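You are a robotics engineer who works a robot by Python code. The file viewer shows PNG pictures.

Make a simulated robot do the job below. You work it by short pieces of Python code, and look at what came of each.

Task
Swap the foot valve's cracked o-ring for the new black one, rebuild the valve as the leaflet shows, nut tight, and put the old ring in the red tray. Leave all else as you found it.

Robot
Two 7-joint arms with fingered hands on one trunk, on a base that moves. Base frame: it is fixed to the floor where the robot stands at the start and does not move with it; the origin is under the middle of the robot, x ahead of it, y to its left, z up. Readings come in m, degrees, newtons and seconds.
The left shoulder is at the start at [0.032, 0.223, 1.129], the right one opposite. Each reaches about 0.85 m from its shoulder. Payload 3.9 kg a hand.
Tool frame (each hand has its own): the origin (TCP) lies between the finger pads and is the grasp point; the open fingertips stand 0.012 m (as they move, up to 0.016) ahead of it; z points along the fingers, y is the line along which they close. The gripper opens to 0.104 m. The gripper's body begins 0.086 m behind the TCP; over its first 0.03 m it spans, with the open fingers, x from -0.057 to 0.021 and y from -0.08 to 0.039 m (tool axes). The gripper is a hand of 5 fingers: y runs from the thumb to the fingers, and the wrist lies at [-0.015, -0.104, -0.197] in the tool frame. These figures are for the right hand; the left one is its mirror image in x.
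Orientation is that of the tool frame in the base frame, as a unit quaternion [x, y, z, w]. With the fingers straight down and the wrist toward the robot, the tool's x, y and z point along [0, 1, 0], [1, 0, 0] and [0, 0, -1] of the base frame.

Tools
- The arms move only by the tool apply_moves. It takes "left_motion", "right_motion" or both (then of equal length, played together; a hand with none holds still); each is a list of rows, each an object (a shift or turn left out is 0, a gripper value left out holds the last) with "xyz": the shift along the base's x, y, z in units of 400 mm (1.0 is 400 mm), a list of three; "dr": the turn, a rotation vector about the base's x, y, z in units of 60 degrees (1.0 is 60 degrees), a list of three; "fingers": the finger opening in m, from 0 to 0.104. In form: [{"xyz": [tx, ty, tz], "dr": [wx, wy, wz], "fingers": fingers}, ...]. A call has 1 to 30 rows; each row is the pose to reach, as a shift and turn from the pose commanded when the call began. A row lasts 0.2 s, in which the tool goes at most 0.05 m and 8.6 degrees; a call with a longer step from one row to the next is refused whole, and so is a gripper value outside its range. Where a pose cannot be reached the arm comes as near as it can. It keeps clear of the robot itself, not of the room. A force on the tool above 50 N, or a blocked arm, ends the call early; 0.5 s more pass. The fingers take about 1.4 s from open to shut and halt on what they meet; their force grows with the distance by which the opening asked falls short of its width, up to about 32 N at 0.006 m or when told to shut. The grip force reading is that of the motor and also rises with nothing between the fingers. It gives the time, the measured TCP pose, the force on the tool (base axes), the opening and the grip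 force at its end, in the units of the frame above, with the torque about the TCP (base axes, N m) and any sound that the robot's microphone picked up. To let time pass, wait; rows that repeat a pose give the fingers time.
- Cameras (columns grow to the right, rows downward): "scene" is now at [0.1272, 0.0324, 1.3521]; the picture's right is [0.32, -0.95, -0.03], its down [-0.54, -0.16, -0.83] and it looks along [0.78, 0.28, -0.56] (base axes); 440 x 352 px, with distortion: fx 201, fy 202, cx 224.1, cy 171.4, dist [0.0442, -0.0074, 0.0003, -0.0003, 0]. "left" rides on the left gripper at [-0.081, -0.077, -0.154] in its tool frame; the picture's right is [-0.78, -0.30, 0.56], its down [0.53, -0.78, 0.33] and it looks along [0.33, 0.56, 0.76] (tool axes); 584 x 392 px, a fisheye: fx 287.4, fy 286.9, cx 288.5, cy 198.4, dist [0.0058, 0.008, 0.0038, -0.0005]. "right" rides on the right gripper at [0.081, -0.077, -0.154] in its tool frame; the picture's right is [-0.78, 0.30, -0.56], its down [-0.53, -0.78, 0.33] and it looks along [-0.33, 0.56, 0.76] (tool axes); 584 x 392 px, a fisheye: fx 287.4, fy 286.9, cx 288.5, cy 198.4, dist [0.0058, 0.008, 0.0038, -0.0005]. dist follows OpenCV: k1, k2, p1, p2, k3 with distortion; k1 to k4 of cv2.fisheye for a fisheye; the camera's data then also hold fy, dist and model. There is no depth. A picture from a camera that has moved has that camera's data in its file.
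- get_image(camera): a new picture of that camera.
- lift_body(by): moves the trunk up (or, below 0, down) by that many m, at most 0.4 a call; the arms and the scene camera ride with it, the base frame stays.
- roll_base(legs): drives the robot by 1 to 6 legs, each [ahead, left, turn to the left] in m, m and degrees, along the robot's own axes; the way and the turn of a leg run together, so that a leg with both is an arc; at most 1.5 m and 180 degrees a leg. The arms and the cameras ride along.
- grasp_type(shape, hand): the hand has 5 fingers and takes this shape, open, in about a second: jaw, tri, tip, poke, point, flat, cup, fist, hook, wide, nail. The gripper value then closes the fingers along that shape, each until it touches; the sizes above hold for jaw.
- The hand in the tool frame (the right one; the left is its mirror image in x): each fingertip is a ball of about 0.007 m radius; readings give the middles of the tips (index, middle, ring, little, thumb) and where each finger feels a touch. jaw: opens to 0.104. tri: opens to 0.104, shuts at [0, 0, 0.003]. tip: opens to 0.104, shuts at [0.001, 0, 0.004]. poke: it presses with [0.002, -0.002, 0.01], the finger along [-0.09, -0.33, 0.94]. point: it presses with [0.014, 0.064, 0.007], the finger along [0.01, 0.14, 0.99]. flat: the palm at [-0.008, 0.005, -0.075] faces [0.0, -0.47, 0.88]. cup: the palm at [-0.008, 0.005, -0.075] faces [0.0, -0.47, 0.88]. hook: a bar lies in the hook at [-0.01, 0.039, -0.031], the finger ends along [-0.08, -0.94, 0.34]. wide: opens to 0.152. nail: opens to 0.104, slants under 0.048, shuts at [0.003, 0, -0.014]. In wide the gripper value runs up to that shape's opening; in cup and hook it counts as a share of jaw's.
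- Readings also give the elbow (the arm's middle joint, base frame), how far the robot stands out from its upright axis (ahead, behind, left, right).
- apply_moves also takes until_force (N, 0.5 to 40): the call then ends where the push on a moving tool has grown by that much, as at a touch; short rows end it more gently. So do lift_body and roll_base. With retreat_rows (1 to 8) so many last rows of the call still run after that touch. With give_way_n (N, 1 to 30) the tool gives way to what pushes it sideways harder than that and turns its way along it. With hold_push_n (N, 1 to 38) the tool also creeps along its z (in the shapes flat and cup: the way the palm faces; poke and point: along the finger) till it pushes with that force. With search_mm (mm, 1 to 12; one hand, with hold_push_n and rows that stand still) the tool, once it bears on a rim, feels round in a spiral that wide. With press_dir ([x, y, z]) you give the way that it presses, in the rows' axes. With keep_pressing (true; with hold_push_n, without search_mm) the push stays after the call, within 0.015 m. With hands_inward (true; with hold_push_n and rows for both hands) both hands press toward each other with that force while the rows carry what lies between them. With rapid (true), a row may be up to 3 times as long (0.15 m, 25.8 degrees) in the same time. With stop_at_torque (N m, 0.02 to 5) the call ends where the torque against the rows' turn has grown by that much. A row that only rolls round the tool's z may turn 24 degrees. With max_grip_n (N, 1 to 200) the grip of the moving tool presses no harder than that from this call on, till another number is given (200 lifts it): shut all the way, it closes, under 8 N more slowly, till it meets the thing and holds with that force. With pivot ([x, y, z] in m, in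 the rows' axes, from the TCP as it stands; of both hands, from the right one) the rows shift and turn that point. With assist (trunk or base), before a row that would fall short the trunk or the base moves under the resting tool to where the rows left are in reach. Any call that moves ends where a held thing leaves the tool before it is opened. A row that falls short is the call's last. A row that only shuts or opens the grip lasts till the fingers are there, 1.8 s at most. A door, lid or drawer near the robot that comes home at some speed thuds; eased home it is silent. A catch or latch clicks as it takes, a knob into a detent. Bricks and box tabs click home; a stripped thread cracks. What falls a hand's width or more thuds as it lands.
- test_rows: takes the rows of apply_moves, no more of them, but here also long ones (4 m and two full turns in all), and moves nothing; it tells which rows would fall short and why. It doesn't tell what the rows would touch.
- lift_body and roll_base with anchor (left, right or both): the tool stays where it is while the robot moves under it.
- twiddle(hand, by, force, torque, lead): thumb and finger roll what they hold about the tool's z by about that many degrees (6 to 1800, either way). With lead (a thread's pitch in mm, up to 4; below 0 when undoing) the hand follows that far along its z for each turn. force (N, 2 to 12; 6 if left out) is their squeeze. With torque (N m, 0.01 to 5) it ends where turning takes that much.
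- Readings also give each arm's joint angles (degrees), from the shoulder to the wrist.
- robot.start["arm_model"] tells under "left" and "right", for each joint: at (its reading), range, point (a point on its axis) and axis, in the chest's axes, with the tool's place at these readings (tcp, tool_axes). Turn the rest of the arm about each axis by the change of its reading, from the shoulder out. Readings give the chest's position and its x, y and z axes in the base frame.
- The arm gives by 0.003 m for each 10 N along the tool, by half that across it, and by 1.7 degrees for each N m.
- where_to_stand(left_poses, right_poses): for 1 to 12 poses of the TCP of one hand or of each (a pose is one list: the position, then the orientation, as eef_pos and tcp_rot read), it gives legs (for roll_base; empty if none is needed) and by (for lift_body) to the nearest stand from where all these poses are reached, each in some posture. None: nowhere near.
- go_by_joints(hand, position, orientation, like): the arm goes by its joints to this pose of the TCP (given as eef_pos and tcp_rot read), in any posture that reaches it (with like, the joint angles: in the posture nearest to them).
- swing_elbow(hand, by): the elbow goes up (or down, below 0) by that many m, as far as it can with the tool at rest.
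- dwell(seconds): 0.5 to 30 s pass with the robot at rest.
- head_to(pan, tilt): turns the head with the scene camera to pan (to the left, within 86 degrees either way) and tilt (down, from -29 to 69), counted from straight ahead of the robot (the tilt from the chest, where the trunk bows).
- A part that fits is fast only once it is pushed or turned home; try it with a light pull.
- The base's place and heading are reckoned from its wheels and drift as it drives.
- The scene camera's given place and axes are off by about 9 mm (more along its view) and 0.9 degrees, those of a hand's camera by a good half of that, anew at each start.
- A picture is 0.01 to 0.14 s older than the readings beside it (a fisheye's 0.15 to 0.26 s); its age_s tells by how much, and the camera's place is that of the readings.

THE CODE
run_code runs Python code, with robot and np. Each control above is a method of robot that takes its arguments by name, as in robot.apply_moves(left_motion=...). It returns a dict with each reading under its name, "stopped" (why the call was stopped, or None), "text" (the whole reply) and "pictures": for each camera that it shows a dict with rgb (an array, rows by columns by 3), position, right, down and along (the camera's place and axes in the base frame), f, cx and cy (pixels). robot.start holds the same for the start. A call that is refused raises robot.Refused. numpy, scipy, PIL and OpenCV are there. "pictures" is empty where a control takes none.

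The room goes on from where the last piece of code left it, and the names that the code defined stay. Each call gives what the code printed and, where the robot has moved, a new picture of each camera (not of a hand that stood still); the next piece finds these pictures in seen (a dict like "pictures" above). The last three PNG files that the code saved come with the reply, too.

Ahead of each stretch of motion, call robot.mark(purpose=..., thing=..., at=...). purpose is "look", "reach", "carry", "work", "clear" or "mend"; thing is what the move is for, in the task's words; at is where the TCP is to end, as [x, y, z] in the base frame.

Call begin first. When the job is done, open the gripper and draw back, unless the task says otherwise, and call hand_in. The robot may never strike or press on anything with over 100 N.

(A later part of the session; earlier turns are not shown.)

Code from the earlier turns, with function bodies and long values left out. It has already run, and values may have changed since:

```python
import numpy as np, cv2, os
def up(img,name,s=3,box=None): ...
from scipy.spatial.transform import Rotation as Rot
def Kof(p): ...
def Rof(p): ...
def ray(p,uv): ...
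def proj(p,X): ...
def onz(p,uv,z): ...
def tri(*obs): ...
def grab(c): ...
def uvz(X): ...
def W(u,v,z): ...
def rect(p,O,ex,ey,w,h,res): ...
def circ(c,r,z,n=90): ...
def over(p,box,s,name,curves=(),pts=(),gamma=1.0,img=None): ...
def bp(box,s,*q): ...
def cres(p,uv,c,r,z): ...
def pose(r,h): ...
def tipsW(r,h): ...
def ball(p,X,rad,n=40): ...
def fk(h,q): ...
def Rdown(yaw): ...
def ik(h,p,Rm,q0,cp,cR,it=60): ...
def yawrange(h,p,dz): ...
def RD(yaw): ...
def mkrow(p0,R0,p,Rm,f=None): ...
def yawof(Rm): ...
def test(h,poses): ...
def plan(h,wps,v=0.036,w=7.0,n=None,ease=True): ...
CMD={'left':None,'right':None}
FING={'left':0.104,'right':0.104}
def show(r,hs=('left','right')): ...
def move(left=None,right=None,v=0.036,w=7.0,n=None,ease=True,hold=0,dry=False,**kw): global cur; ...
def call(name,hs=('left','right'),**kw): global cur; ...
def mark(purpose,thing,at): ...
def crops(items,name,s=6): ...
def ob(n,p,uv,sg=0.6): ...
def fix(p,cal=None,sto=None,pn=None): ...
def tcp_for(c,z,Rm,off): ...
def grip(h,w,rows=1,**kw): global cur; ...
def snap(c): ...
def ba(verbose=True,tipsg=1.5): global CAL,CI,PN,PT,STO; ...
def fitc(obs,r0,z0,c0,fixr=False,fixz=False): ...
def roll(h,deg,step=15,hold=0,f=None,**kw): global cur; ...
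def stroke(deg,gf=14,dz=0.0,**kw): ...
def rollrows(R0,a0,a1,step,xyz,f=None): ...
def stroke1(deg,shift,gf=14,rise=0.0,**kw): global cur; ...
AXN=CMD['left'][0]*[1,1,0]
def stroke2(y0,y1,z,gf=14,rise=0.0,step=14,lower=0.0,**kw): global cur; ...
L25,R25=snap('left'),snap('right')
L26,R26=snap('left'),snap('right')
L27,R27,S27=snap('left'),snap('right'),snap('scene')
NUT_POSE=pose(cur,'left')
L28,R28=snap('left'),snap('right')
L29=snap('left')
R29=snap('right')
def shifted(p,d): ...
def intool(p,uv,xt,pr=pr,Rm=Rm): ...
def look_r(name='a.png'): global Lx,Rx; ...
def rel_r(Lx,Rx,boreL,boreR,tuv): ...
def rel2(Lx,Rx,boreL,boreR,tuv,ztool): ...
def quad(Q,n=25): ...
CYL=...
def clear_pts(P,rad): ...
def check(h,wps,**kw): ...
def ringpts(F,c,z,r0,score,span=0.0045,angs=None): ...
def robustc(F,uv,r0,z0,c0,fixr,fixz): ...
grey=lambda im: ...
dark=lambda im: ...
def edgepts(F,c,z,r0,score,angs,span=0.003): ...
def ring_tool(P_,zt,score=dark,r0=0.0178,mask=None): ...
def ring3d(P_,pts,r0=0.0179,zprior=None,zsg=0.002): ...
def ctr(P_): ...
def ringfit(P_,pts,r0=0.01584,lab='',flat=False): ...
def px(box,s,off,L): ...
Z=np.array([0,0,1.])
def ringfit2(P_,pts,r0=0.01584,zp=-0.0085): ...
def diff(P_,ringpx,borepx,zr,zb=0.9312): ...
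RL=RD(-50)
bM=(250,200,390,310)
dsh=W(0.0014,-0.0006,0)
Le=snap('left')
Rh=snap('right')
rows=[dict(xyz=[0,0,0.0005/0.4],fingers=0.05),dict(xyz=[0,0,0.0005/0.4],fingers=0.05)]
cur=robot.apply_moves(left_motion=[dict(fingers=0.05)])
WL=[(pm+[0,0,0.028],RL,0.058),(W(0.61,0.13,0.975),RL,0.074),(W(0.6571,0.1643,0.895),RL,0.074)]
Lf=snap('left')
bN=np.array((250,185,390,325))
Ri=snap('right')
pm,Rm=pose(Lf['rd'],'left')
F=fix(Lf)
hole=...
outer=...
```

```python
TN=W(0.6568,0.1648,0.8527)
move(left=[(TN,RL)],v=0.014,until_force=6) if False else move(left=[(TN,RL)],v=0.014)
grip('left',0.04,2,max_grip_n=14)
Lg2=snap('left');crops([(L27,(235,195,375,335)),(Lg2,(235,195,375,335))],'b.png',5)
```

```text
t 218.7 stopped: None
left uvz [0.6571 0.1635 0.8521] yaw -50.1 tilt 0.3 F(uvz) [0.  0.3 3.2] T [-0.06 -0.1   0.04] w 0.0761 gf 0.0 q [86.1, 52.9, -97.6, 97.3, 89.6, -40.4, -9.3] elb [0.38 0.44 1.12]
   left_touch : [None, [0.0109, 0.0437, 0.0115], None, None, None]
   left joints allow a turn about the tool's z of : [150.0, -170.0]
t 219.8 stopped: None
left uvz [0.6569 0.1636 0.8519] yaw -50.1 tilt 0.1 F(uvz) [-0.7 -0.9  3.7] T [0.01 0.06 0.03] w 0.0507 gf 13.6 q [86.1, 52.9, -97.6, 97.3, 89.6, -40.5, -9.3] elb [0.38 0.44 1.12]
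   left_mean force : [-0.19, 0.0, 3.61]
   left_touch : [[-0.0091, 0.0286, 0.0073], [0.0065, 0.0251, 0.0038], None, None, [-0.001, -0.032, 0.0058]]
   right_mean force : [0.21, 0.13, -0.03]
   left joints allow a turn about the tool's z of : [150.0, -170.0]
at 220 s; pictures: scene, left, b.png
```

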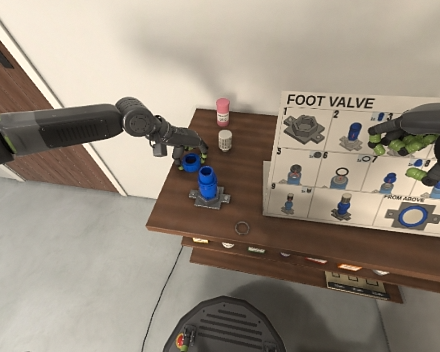

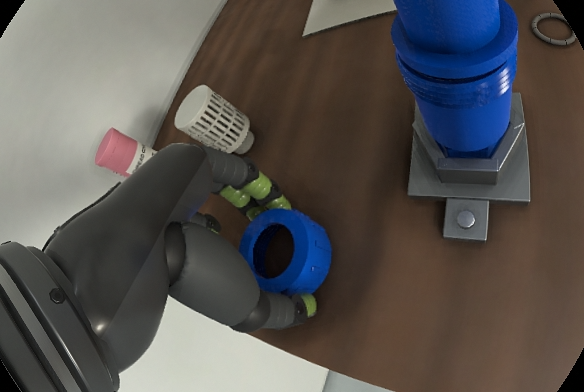

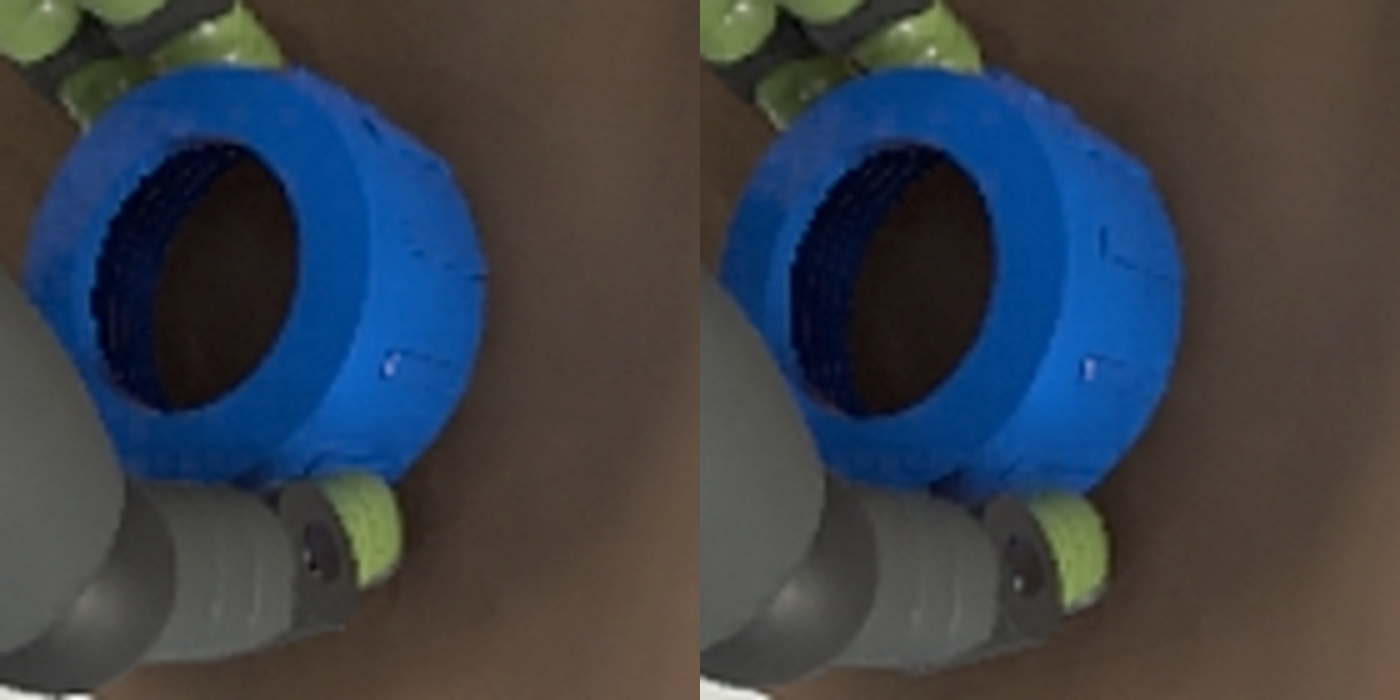

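```python
CYL.pop('nut',None)
p0,R0=CMD['left']
R25_=RD(25)
WL=[(p0+[0,0,0.012],RL),(W(0.648,0.157,0.92),RD(-36)),(W(0.615,0.128,0.982),RD(-6)),(W(0.565,0.093,0.992),RD(19)),(W(0.5503,0.0818,0.976),R25_)]
check('left',WL,v=0.028)
mark('carry','nut',W(0.5503,0.0818,0.933))
move(left=WL,v=0.028,hold=2)
Lh=snap('left');bK=(235,195,385,335);crops([(L26,bK),(Lh,bK)],'a.png',5)
Rj=snap('right');crops([(R26,(105,0,185,90)),(Rj,(105,0,185,90))],'b.png',8)
print(cur['chest position'])
```

```text
{'valve': (0.026, 12), 'strainer': (0.038, 0)} elbow end [0.45 0.35 1.2 ]
t 223.9 stopped: None
left uvz [0.5497 0.0817 0.9758] yaw 24.8 tilt 0.5 F(uvz) [ 0.2 -0.6 -0.6] T [-0.   -0.01  0.  ] w 0.0473 gf 14.2 q [105.4, 32.1, -96.6, 128.5, 65.1, -101.7, 117.1] elb [0.45 0.35 1.21]
   left_mean force : [0.07, -0.19, -0.68]
   left_touch : [[-0.0083, 0.0259, 0.0035], [0.0073, 0.0252, 0.0049], None, None, [0.0006, -0.0309, 0.0031]]
   right_mean force : [-0.07, 0.01, -0.19]
   left joints allow a turn about the tool's z of : [270.0, -100.0]
[0.1181, 0.0774, 1.1485]
at 224 s; pictures: scene, left, a.png, b.png
```

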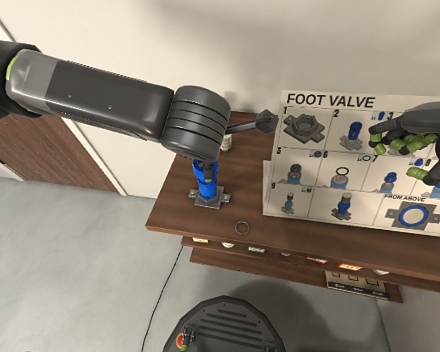

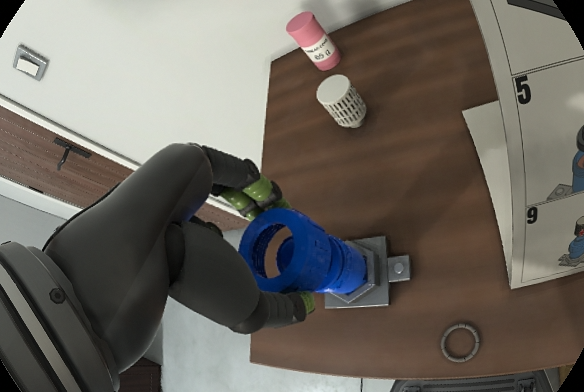

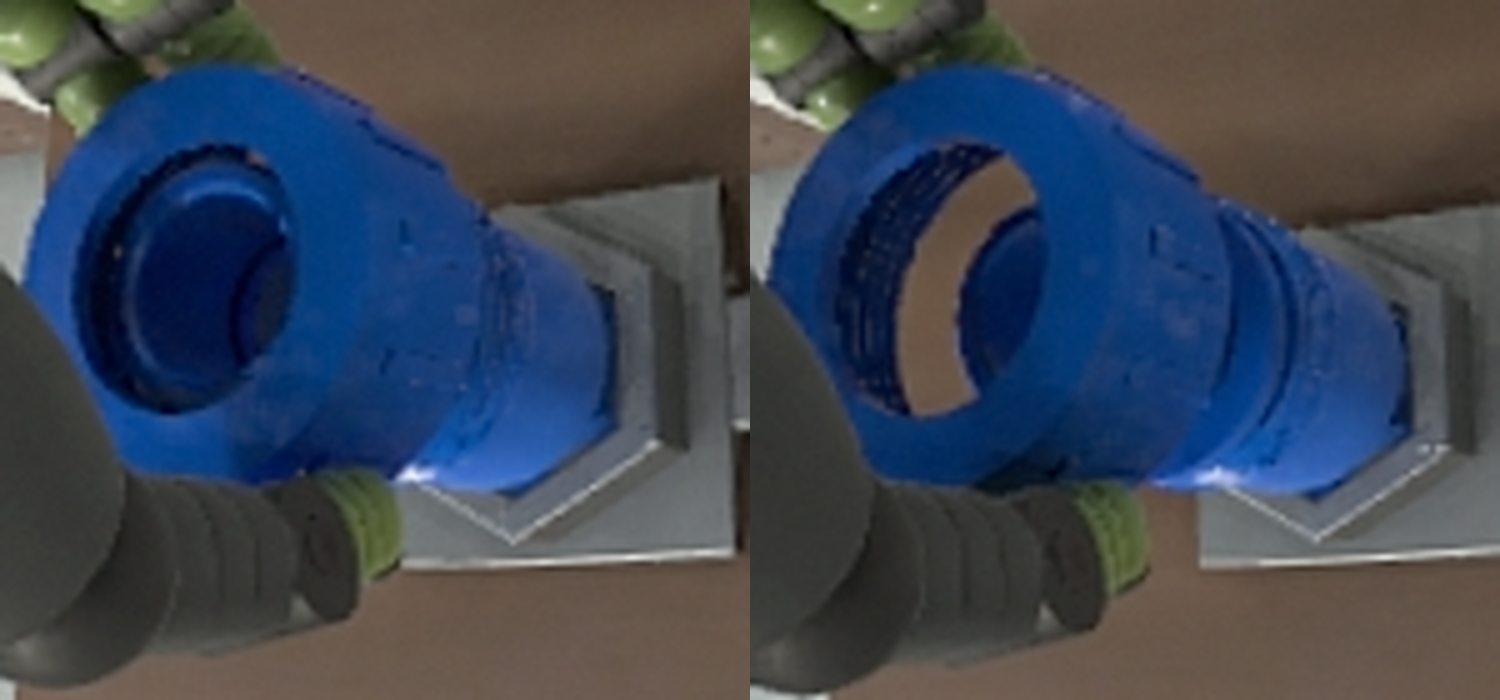

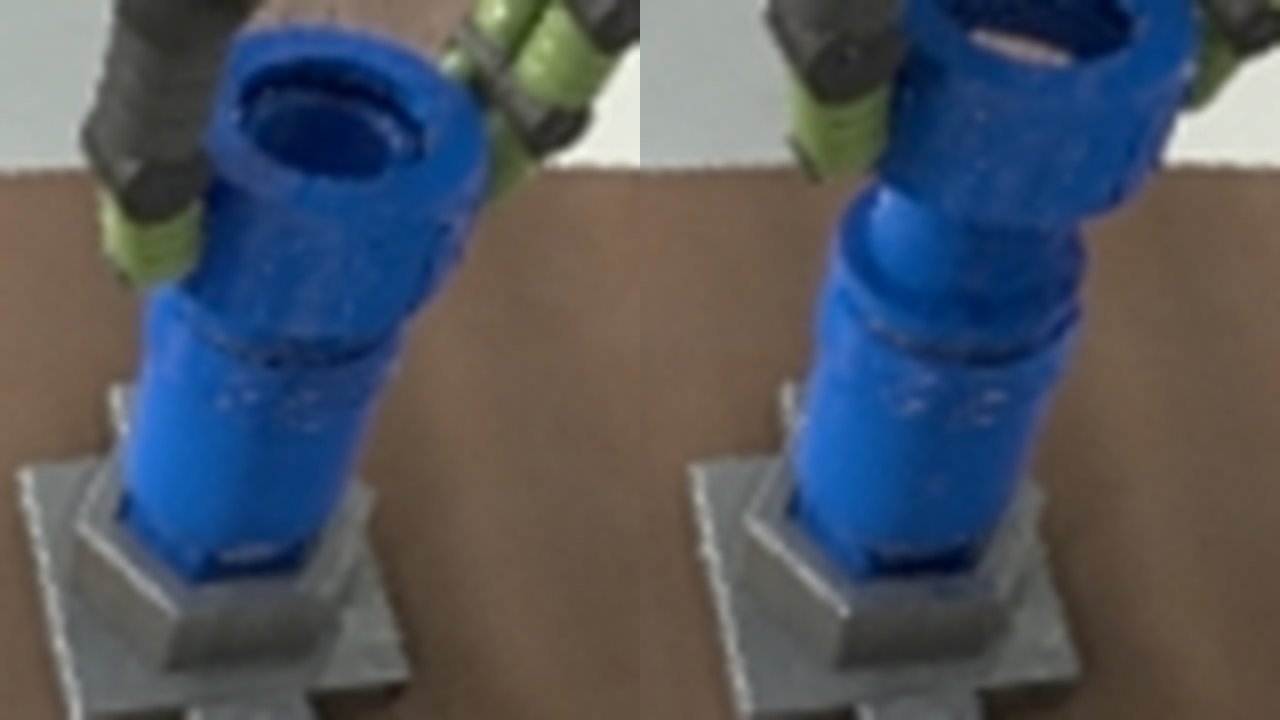

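```python
move(left=[(W(0.5505,0.0813,0.9527),R25_)],v=0.008,hold=2)
Lh=snap('left');crops([(L26,bK),(Lh,bK)],'a.png',5)
Rj=snap('right');crops([(R26,(105,0,185,90)),(Rj,(105,0,185,90))],'b.png',8)
```

```text
t 225.3 stopped: None
left uvz [0.5505 0.0821 0.9501] yaw 25.1 tilt 0.2 F(uvz) [-0.4  0.2  0.3] T [ 0.01 -0.01  0.03] w 0.0473 gf 13.3 q [102.4, 31.6, -98.8, 128.5, 61.2, -100.9, 118.9] elb [0.45 0.35 1.19]
   left_mean force : [0.14, -0.31, -0.42]
   left_touch : [[-0.0076, 0.0248, 0.0035], [0.0081, 0.0257, 0.0039], None, None, [0.0009, -0.0308, 0.0033]]
   right_mean force : [-0.06, 0.1, 0.0]
   left joints allow a turn about the tool's z of : [270.0, -60.0]
at 225 s; pictures: scene, left, a.png, b.png
```

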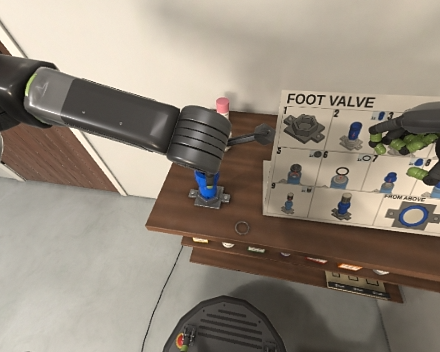

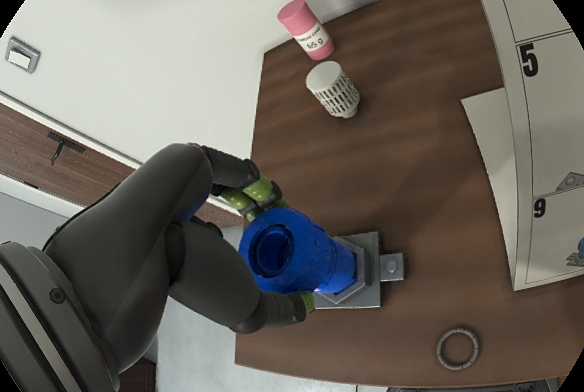

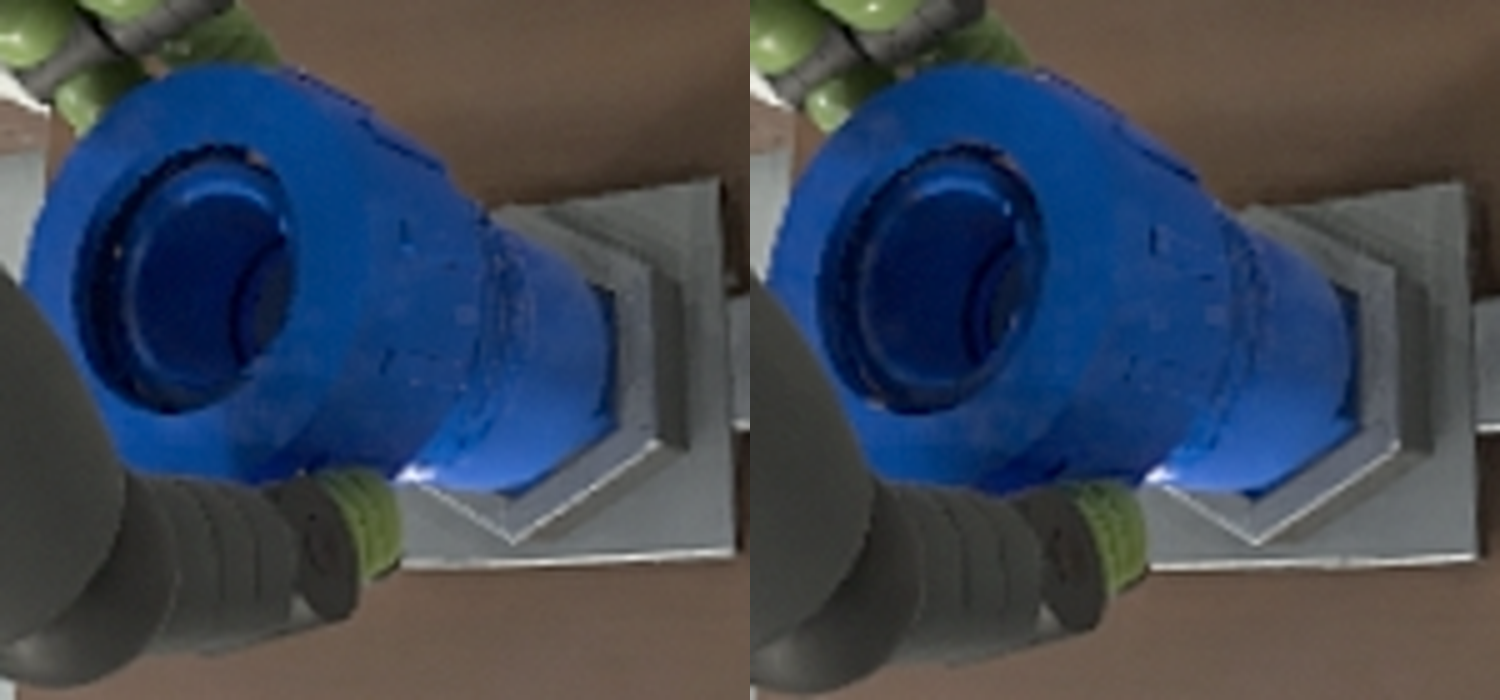

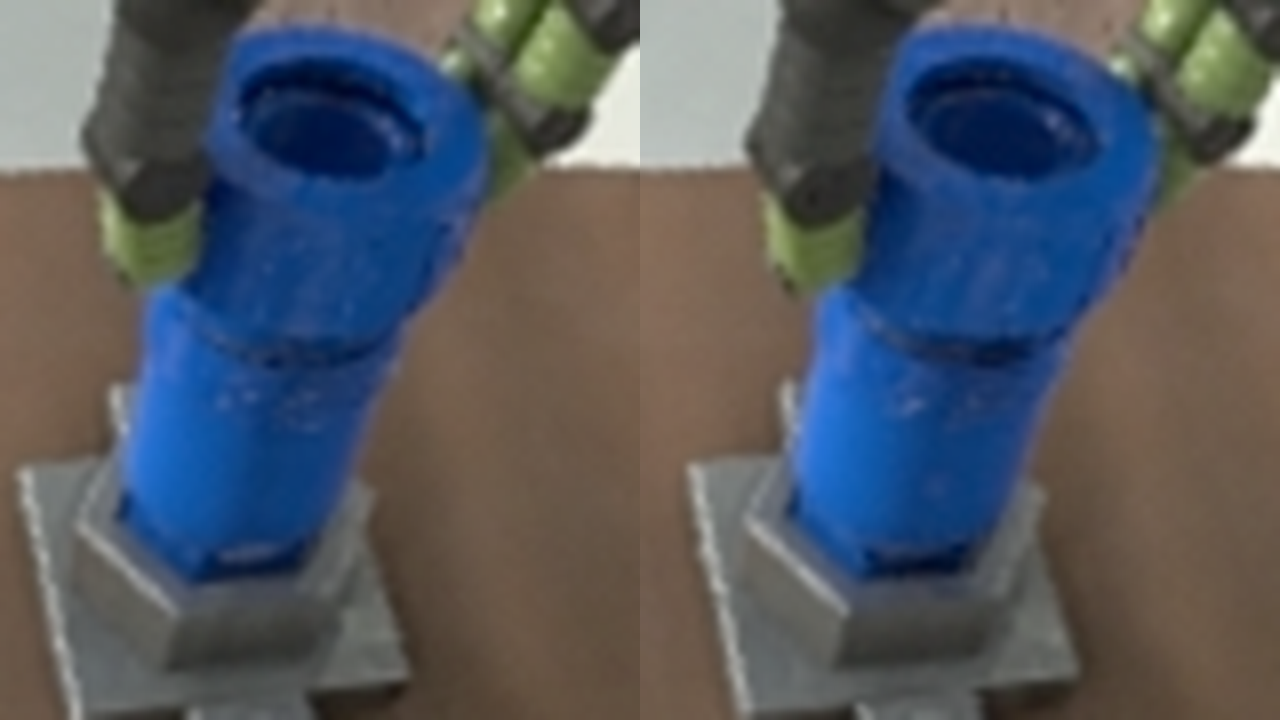

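```python
move(left=[(W(0.5503,0.0815,0.926),R25_)],v=0.003,ease=False,until_force=3.0)
Li=snap('left');crops([(L25,bK),(Li,bK)],'a.png',5)
Rk=snap('right');crops([(R25,(105,0,185,90)),(Rk,(105,0,185,90))],'b.png',8)
```

```text
t 227.3 stopped: stopped in row 8 (left hand): the force on the tool changed by as much as was asked; the commanded pose now lies on the row's line, as far along as the tool got
left uvz [0.5505 0.0797 0.9319] yaw 25.0 tilt 0.4 F(uvz) [ 1.4  1.3 -2.2] T [ 0.08 -0.08  0.01] w 0.0443 gf 13.8 q [100.4, 31.2, -100.2, 128.4, 58.5, -100.4, 119.8] elb [0.46 0.35 1.18]
   left_touch : [[-0.0082, 0.0247, 0.0037], [0.007, 0.0256, 0.0056], None, None, [0.0006, -0.0292, 0.0027]]
   left joints allow a turn about the tool's z of : [270.0, -60.0]
   stopped in row 8 (left hand) : the force on the tool changed by as much as was asked; the commanded pose now lies on the row's line, as far along as the tool got
at 227 s; pictures: scene, left, a.png, b.png
```

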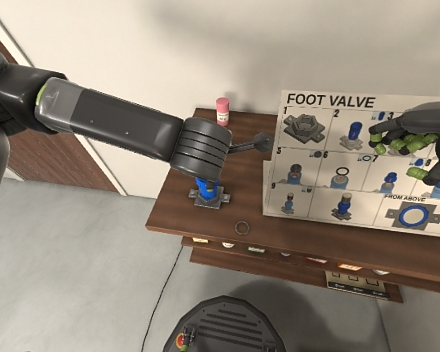

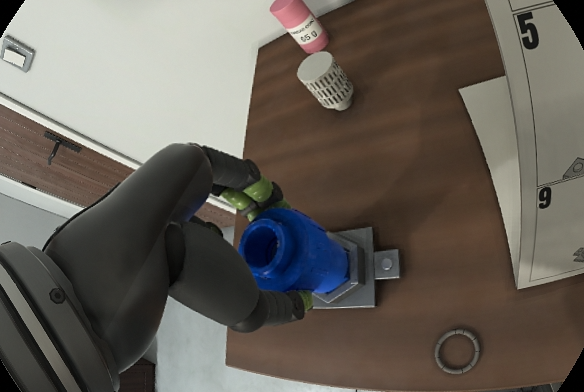

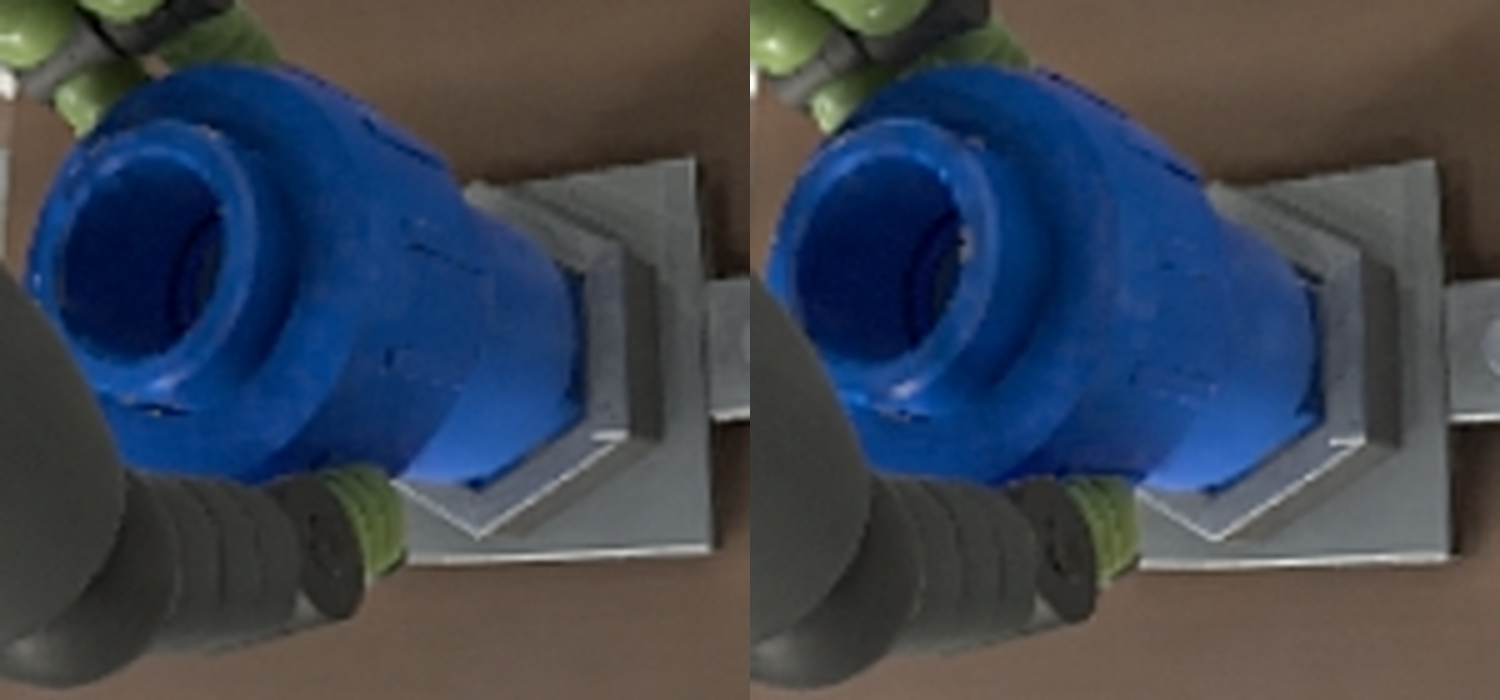

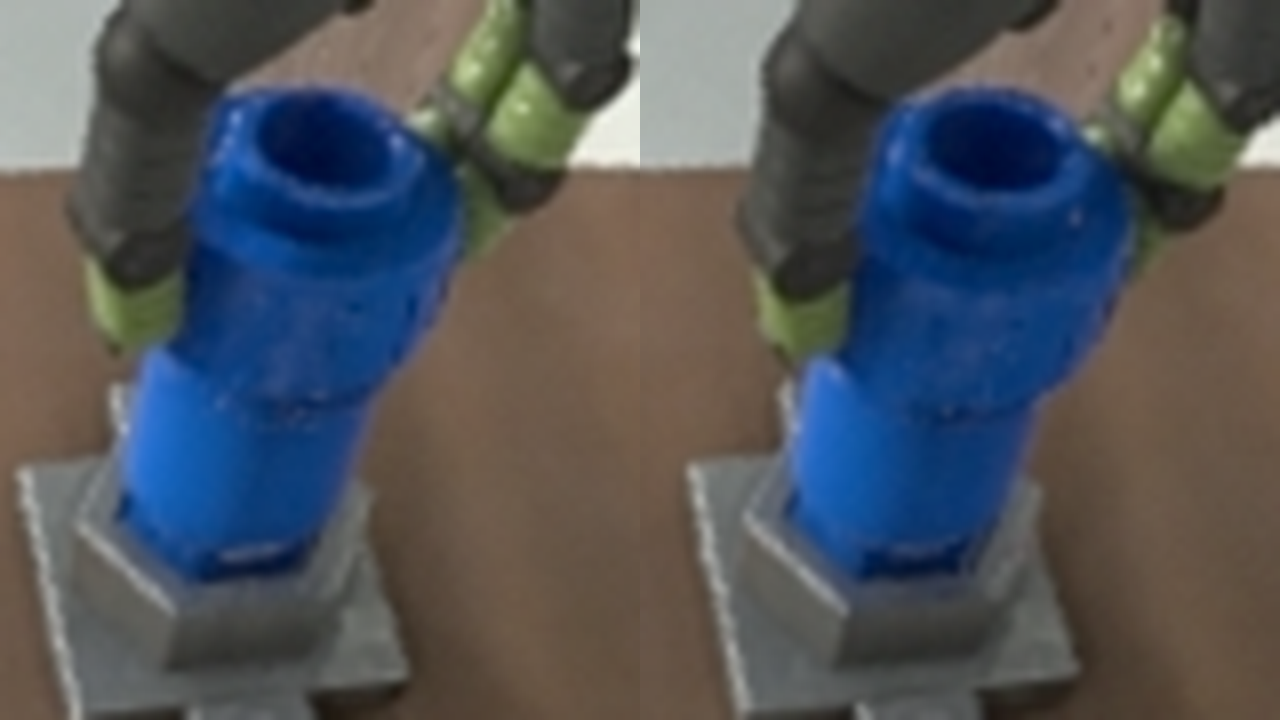

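```python
def turnrows(p0,R0,pa,pb,a0,a1,step):
    n=int(np.ceil(abs(a1-a0)/step));s=np.arange(1,n+1)/n
    if n>3:s=0.7*s+0.3*(3*s**2-2*s**3)
    return [dict(xyz=((pa+(pb-pa)*k-p0)/0.4).tolist(),dr=(-R0[:,2]*(a0+(a1-a0)*k)/60).tolist()) for k in s]
print(CMD['left'],AXN)
pm,Rm=pose(cur,'left')
mark('work','nut',AXN+[0,0,0.9305])
pa=pm-0.0012*Z;pb=AXN+[0,0,0.9300]
rows=[dict(xyz=((pa-pm)/0.4).tolist())]+turnrows(pm,Rm,pa,pb,0,-140,12)
cur=robot.apply_moves(left_motion=rows+[rows[-1]]*2,stop_at_torque=0.35);CMD['left']=None
show(cur,('left',))
Lj=snap('left');over(Lj,bK,5,'a.png',gamma=0.8)
Rl=snap('right');crops([(Rk,(105,0,185,90)),(Rl,(105,0,185,90))],'b.png',8)
```

```text
None [0.3034 0.4653 0.    ]
t 230.4 stopped: None
left uvz [0.5499 0.0824 0.9338] yaw -114.8 tilt 0.3 F(uvz) [-1.5 -4.  -0.7] T [-0.21  0.08  0.06] w 0.0435 gf 14.1 q [94.8, 43.8, -95.0, 99.9, 124.3, -68.9, -68.1] elb [0.41 0.41 1.15]
   left_mean force : [1.07, -2.7, -0.36]
   left_touch : [[-0.008, 0.0252, 0.0037], [0.0071, 0.0252, 0.0034], None, None, [-0.0003, -0.0318, 0.0036]]
   right_mean force : [0.23, -0.13, -0.1]
   left joints allow a turn about the tool's z of : [130.0, -200.0]
at 230 s; pictures: scene, left, a.png, b.png
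```

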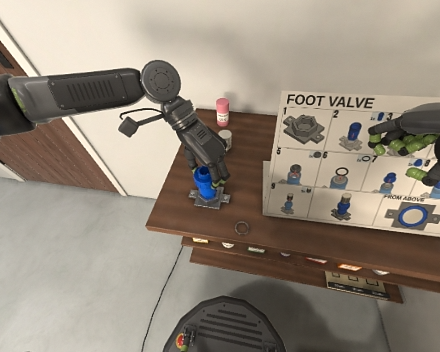

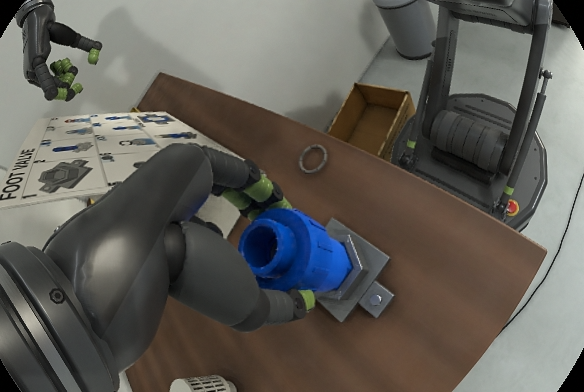

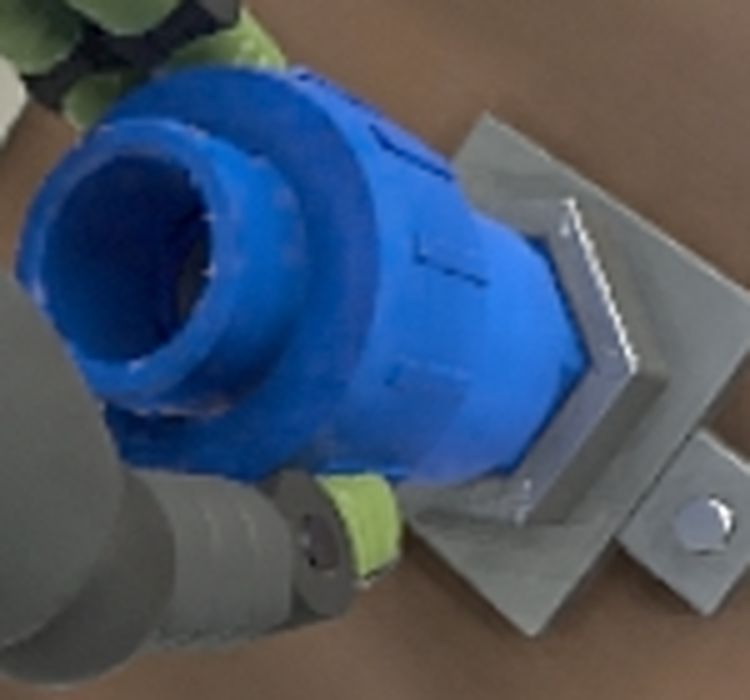

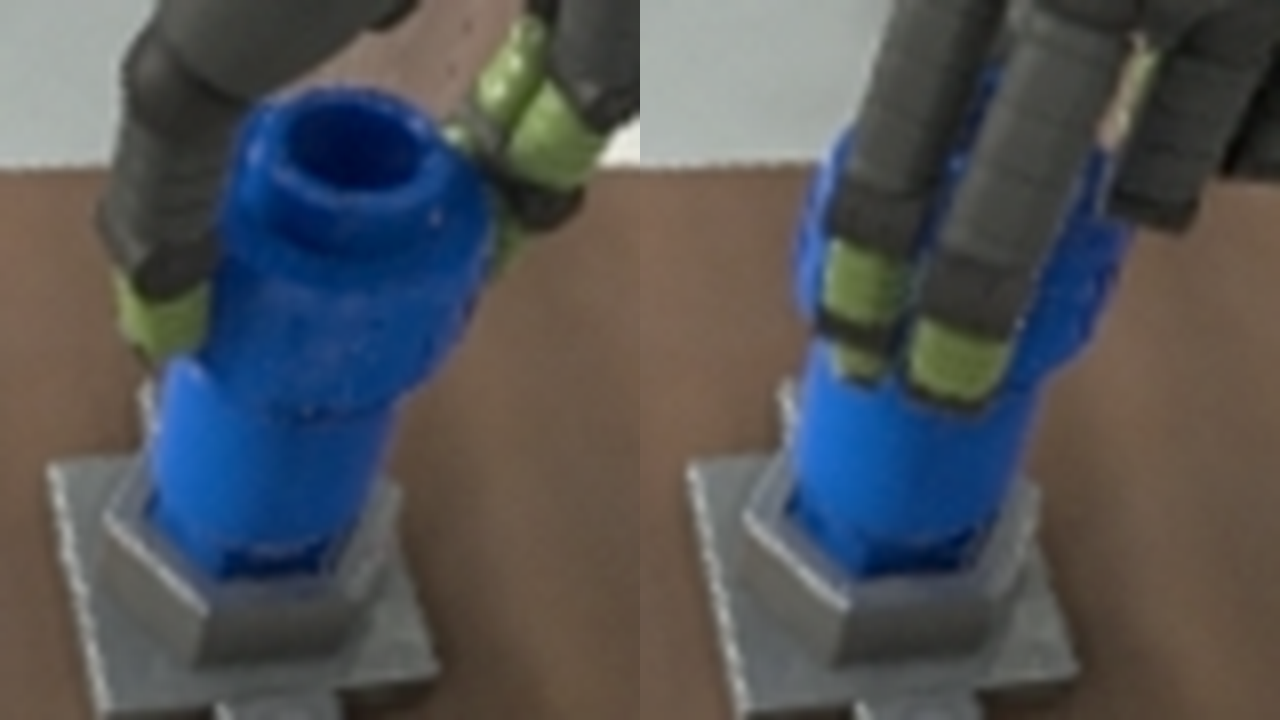

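```python
pm,Rm=pose(cur,'left');ya=yawof(Rm)
sh=W(0.0003,-0.0015,-0.0005)
rows=[dict(fingers=0.072)]+turnrows(pm,Rm,pm,pm+sh,0,25-ya,19)
cur=robot.apply_moves(left_motion=rows+[rows[-1]]);FING['left']=0.072
show(cur,('left',))
Lk=snap('left');crops([(Li,bK),(Lk,bK)],'a.png',5)
Rl=snap('right');crops([(Rk,(105,0,185,90)),(Rl,(105,0,185,90))],'b.png',8)
```

```text
t 233.7 stopped: None
left uvz [0.5497 0.0833 0.9324] yaw 24.8 tilt 0.7 F(uvz) [0.2 0.3 0. ] T [ 0.01 -0.03 -0.01] w 0.0748 gf 0.0 q [101.4, 32.3, -100.9, 129.1, 58.7, -98.7, 119.8] elb [0.45 0.36 1.18]
   left joints allow a turn about the tool's z of : [270.0, -60.0]
at 234 s; pictures: scene, left, a.png, b.png
```

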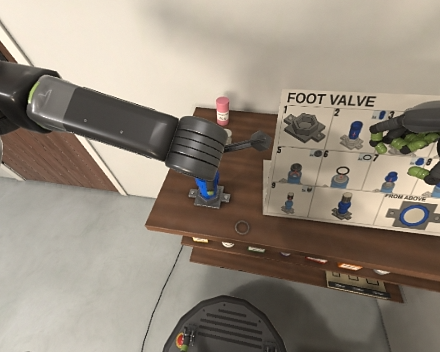

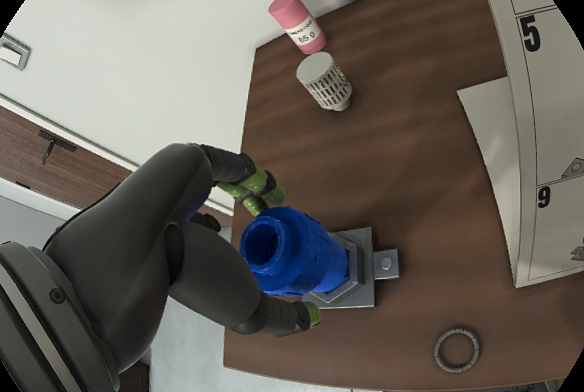

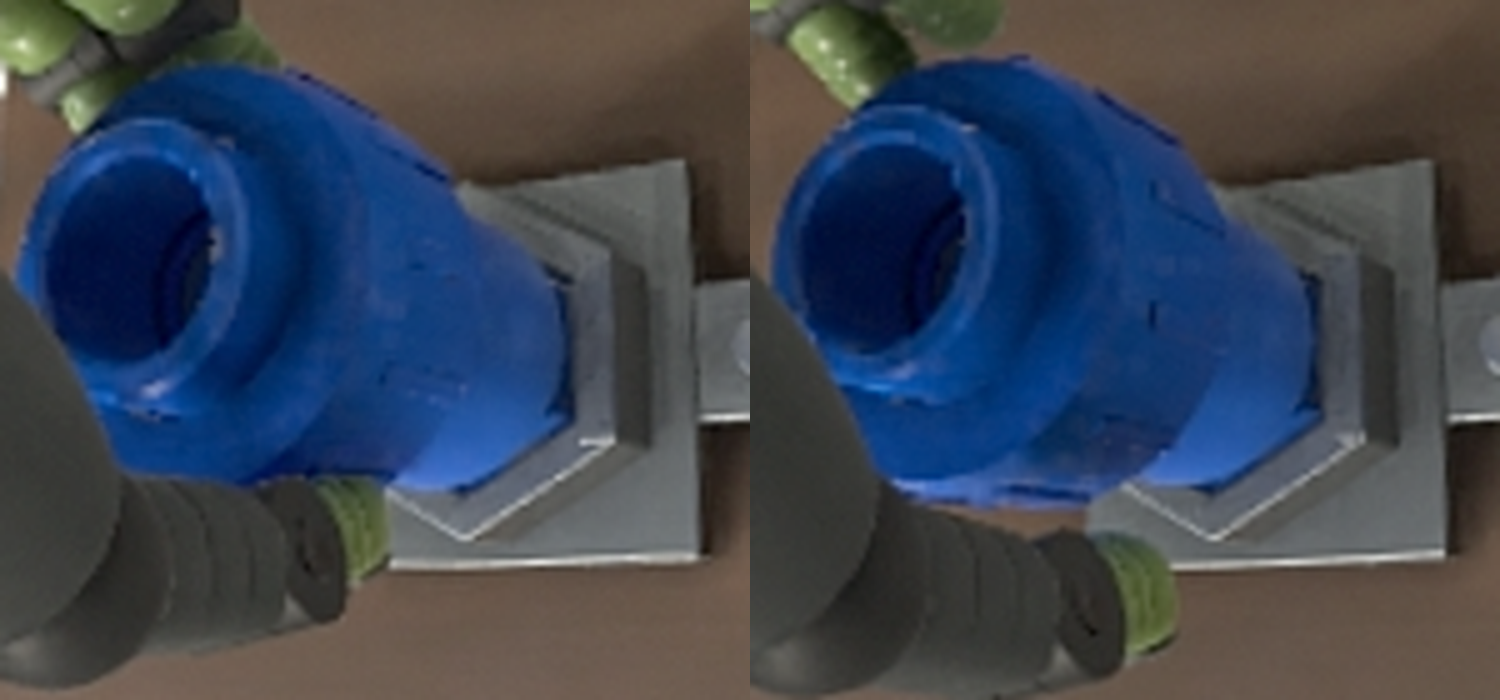

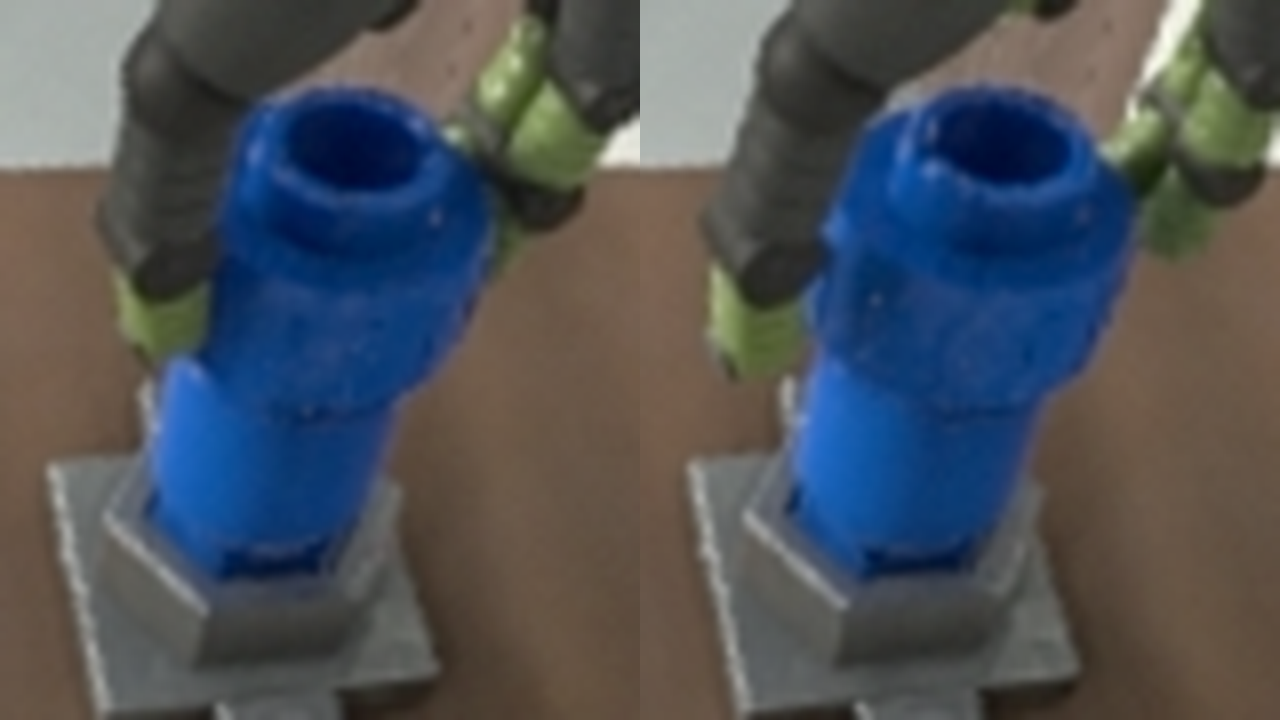

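```python
CT=np.array([0,-0.0017,0])
def arc(p0,R0,base,a0,a1,step,dz0=0,dz1=0):
    """rows turning about the nut's centre; base = TCP offset at angle 0"""
    n=int(np.ceil(abs(a1-a0)/step));s=np.arange(1,n+1)/n
    if n>3:s=0.7*s+0.3*(3*s**2-2*s**3)
    out=[]
    for k in s:
        a=a0+(a1-a0)*k;Q=Rot.from_rotvec(-R0[:,2]*np.radians(a)).as_matrix()
        d=base+R0@CT-Q@R0@CT+Z*(dz0+(dz1-dz0)*k)
        out.append(dict(xyz=(d/0.4).tolist(),dr=(-R0[:,2]*a/60).tolist()))
    return out
pm,Rm=pose(cur,'left')
base=W(0.0006,-0.0008,0)
rows=[dict(xyz=(base/0.4).tolist()),dict(xyz=(base/0.4).tolist(),fingers=0.04)]+arc(pm,Rm,base,0,-140,13)
cur=robot.apply_moves(left_motion=rows[:2],max_grip_n=14);show(cur,('left',))
rows=arc(pm,Rm,0*base,0,-140,13)
cur=robot.apply_moves(left_motion=rows+[rows[-1]],hold_push_n=2.5,stop_at_torque=0.35);FING['left']=0.04
show(cur,('left',))
Ll=snap('left');crops([(Lj,bK),(Ll,bK)],'a.png',5)
```

```text
t 235.1 stopped: None
left uvz [0.5513 0.0816 0.932 ] yaw 24.6 tilt 0.6 F(uvz) [ 0.2  0.3 -0.1] T [ 0.01 -0.04 -0.03] w 0.0495 gf 13.5 q [101.3, 32.1, -101.0, 128.8, 58.6, -98.6, 119.7] elb [0.45 0.35 1.18]
   left_touch : [[-0.0074, 0.0271, 0.0042], [0.0071, 0.0262, 0.0034], None, None, [-0.0006, -0.0295, 0.0027]]
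   left joints allow a turn about the tool's z of : [270.0, -60.0]
t 237.8 stopped: None
left uvz [0.5486 0.0804 0.93  ] yaw -115.0 tilt 0.6 F(uvz) [1.2 3.  2.4] T [ 0.18 -0.1   0.05] w 0.0483 gf 14.2 q [92.5, 43.7, -91.5, 100.3, 122.5, -70.2, -66.7] elb [0.41 0.41 1.14]
   left_touch : [[-0.007, 0.0256, 0.0039], [0.0063, 0.0261, 0.0034], None, None, [0.0002, -0.0304, 0.0034]]
   left joints allow a turn about the tool's z of : [130.0, -200.0]
at 238 s; pictures: scene, left, a.png
```

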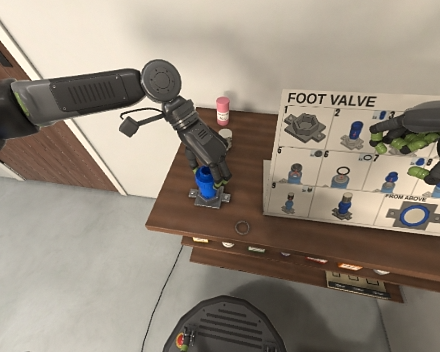

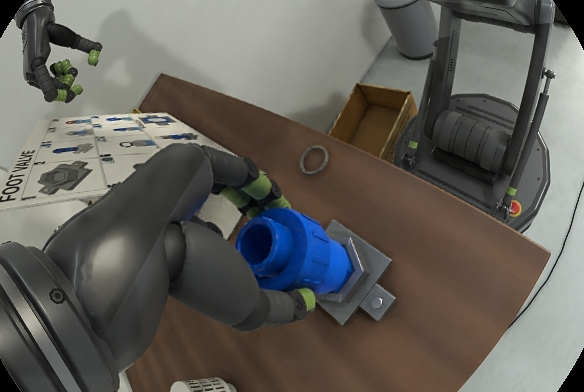

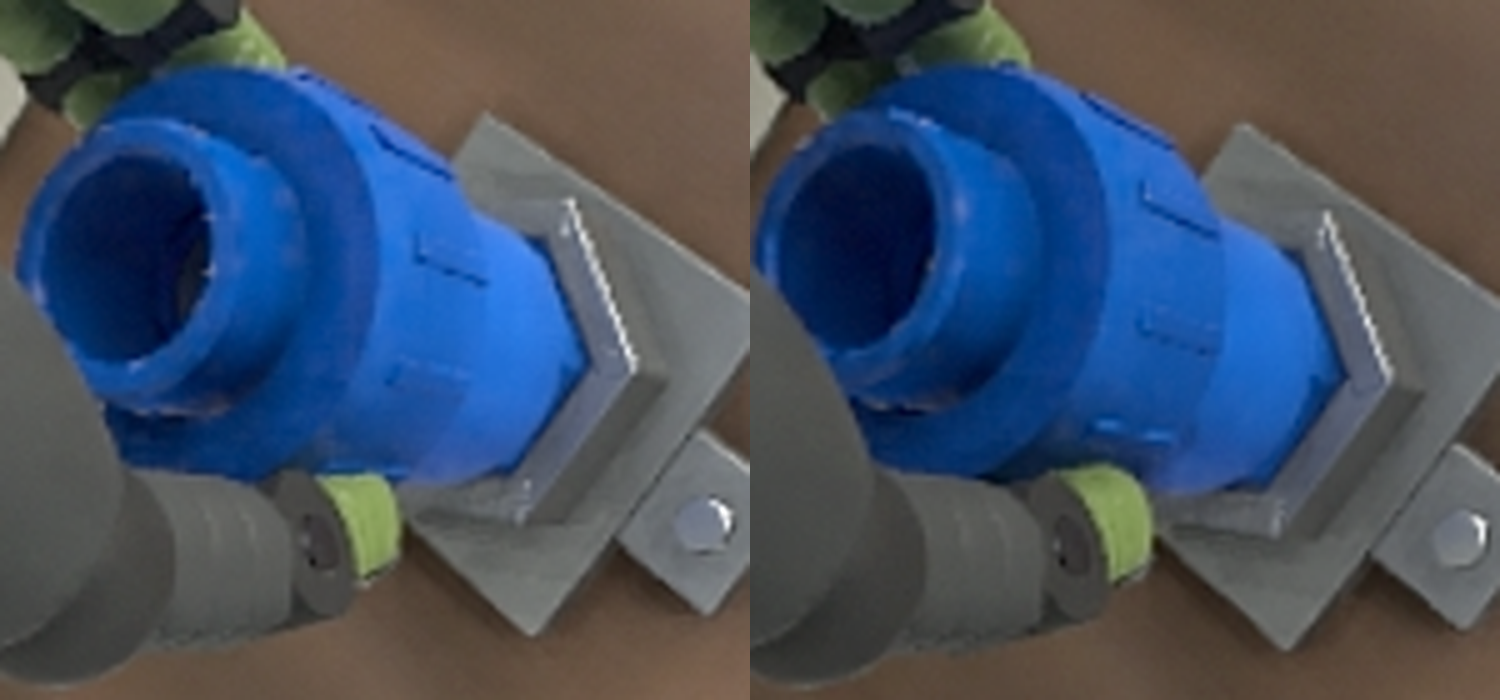

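```python
HOME25=W(0.5508,0.0815,0)
TURNED=280
def tight_stroke(gf=14,tq=0.35,step=13,push=2.5,deg=140,y0=25,dz=0.0):
    global cur,TURNED
    pm,Rm=pose(cur,'left');ya=yawof(Rm)
    Q=Rot.from_rotvec(Z*np.radians(y0-25)).as_matrix()
    tgt=HOME25+RD(25)@CT-RD(y0)@CT+Z*(pm[2]+dz)
    n=int(np.ceil(abs(y0-ya)/19));s=np.arange(1,n+1)/n;s=0.7*s+0.3*(3*s**2-2*s**3)
    # straighten the small lean on the way back
    Rend=RD(y0);rv=Rot.from_matrix(Rend@(Rot.from_rotvec(-Rm[:,2]*np.radians(y0-ya)).as_matrix()@Rm).T).as_rotvec()
    rows=[dict(fingers=0.072)]+[dict(xyz=((tgt-pm)*k/0.4).tolist(),dr=(-Rm[:,2]*(y0-ya)*k/60).tolist()) for k in s]
    rows+=[dict(rows[-1],fingers=0.04)]
    cur=robot.apply_moves(left_motion=rows,max_grip_n=gf);FING['left']=0.04
    if cur['stopped']:show(cur,('left',));return False
    pm,Rm=pose(cur,'left');y1=yawof(Rm);z1=pm[2];w1=cur['left_grip_width']
    rows=arc(pm,Rm,np.zeros(3),0,-deg,step)
    cur=robot.apply_moves(left_motion=rows,hold_push_n=push,stop_at_torque=tq);CMD['left']=None
    TURNED+=y1-yawof(pose(cur,'left')[1]);print('start z %.4f w %.4f; turned so far %.0f'%(z1,w1,TURNED));show(cur,('left',))
    return not cur['stopped']
CT=np.array([0,-0.0009,0])
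mark('work','nut',AXN+[0,0,0.925])
for i in range(3):
    if not tight_stroke():break
Lm=snap('left');crops([(Ll,bK),(Lm,bK)],'a.png',5)
```

```text
start z 0.9297 w 0.0487; turned so far 420
t 245.7 stopped: None
left uvz [0.5493 0.0797 0.9281] yaw -115.0 tilt 0.6 F(uvz) [-3.5  1.5  4. ] T [0.03 0.03 0.05] w 0.0478 gf 14.3 q [89.8, 43.5, -88.0, 100.3, 120.1, -71.8, -65.3] elb [0.42 0.41 1.13]
   left_touch : [[-0.0069, 0.0259, 0.004], [0.0076, 0.0246, 0.004], None, None, [-0.0007, -0.0309, 0.0035]]
   left joints allow a turn about the tool's z of : [130.0, -200.0]
start z 0.9270 w 0.0495; turned so far 560
t 253.7 stopped: None
left uvz [0.549  0.082  0.9262] yaw -115.0 tilt 1.0 F(uvz) [-1.3  0.6  1.9] T [-0.03  0.04  0.05] w 0.0491 gf 13.7 q [88.6, 43.9, -86.0, 100.8, 118.9, -72.6, -65.0] elb [0.42 0.41 1.12]
   left_touch : [[-0.0077, 0.0282, 0.0041], [0.008, 0.0276, 0.0028], None, None, [0.0005, -0.0285, 0.0039]]
   left joints allow a turn about the tool's z of : [130.0, -200.0]
start z 0.9244 w 0.0489; turned so far 699
t 260.8 stopped: None
left uvz [0.548  0.079  0.9237] yaw -115.1 tilt 1.6 F(uvz) [-2.1  2.5  4.4] T [0.   0.07 0.05] w 0.0475 gf 14.1 q [87.9, 43.9, -85.6, 101.1, 118.3, -72.2, -65.1] elb [0.42 0.41 1.12]
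   left_touch : [[-0.0082, 0.0255, 0.0041], [0.0082, 0.0259, 0.0047], None, None, [-0.0015, -0.0305, 0.0032]]
   left joints allow a turn about the tool's z of : [130.0, -200.0]
at 261 s; pictures: scene, left, a.png
```

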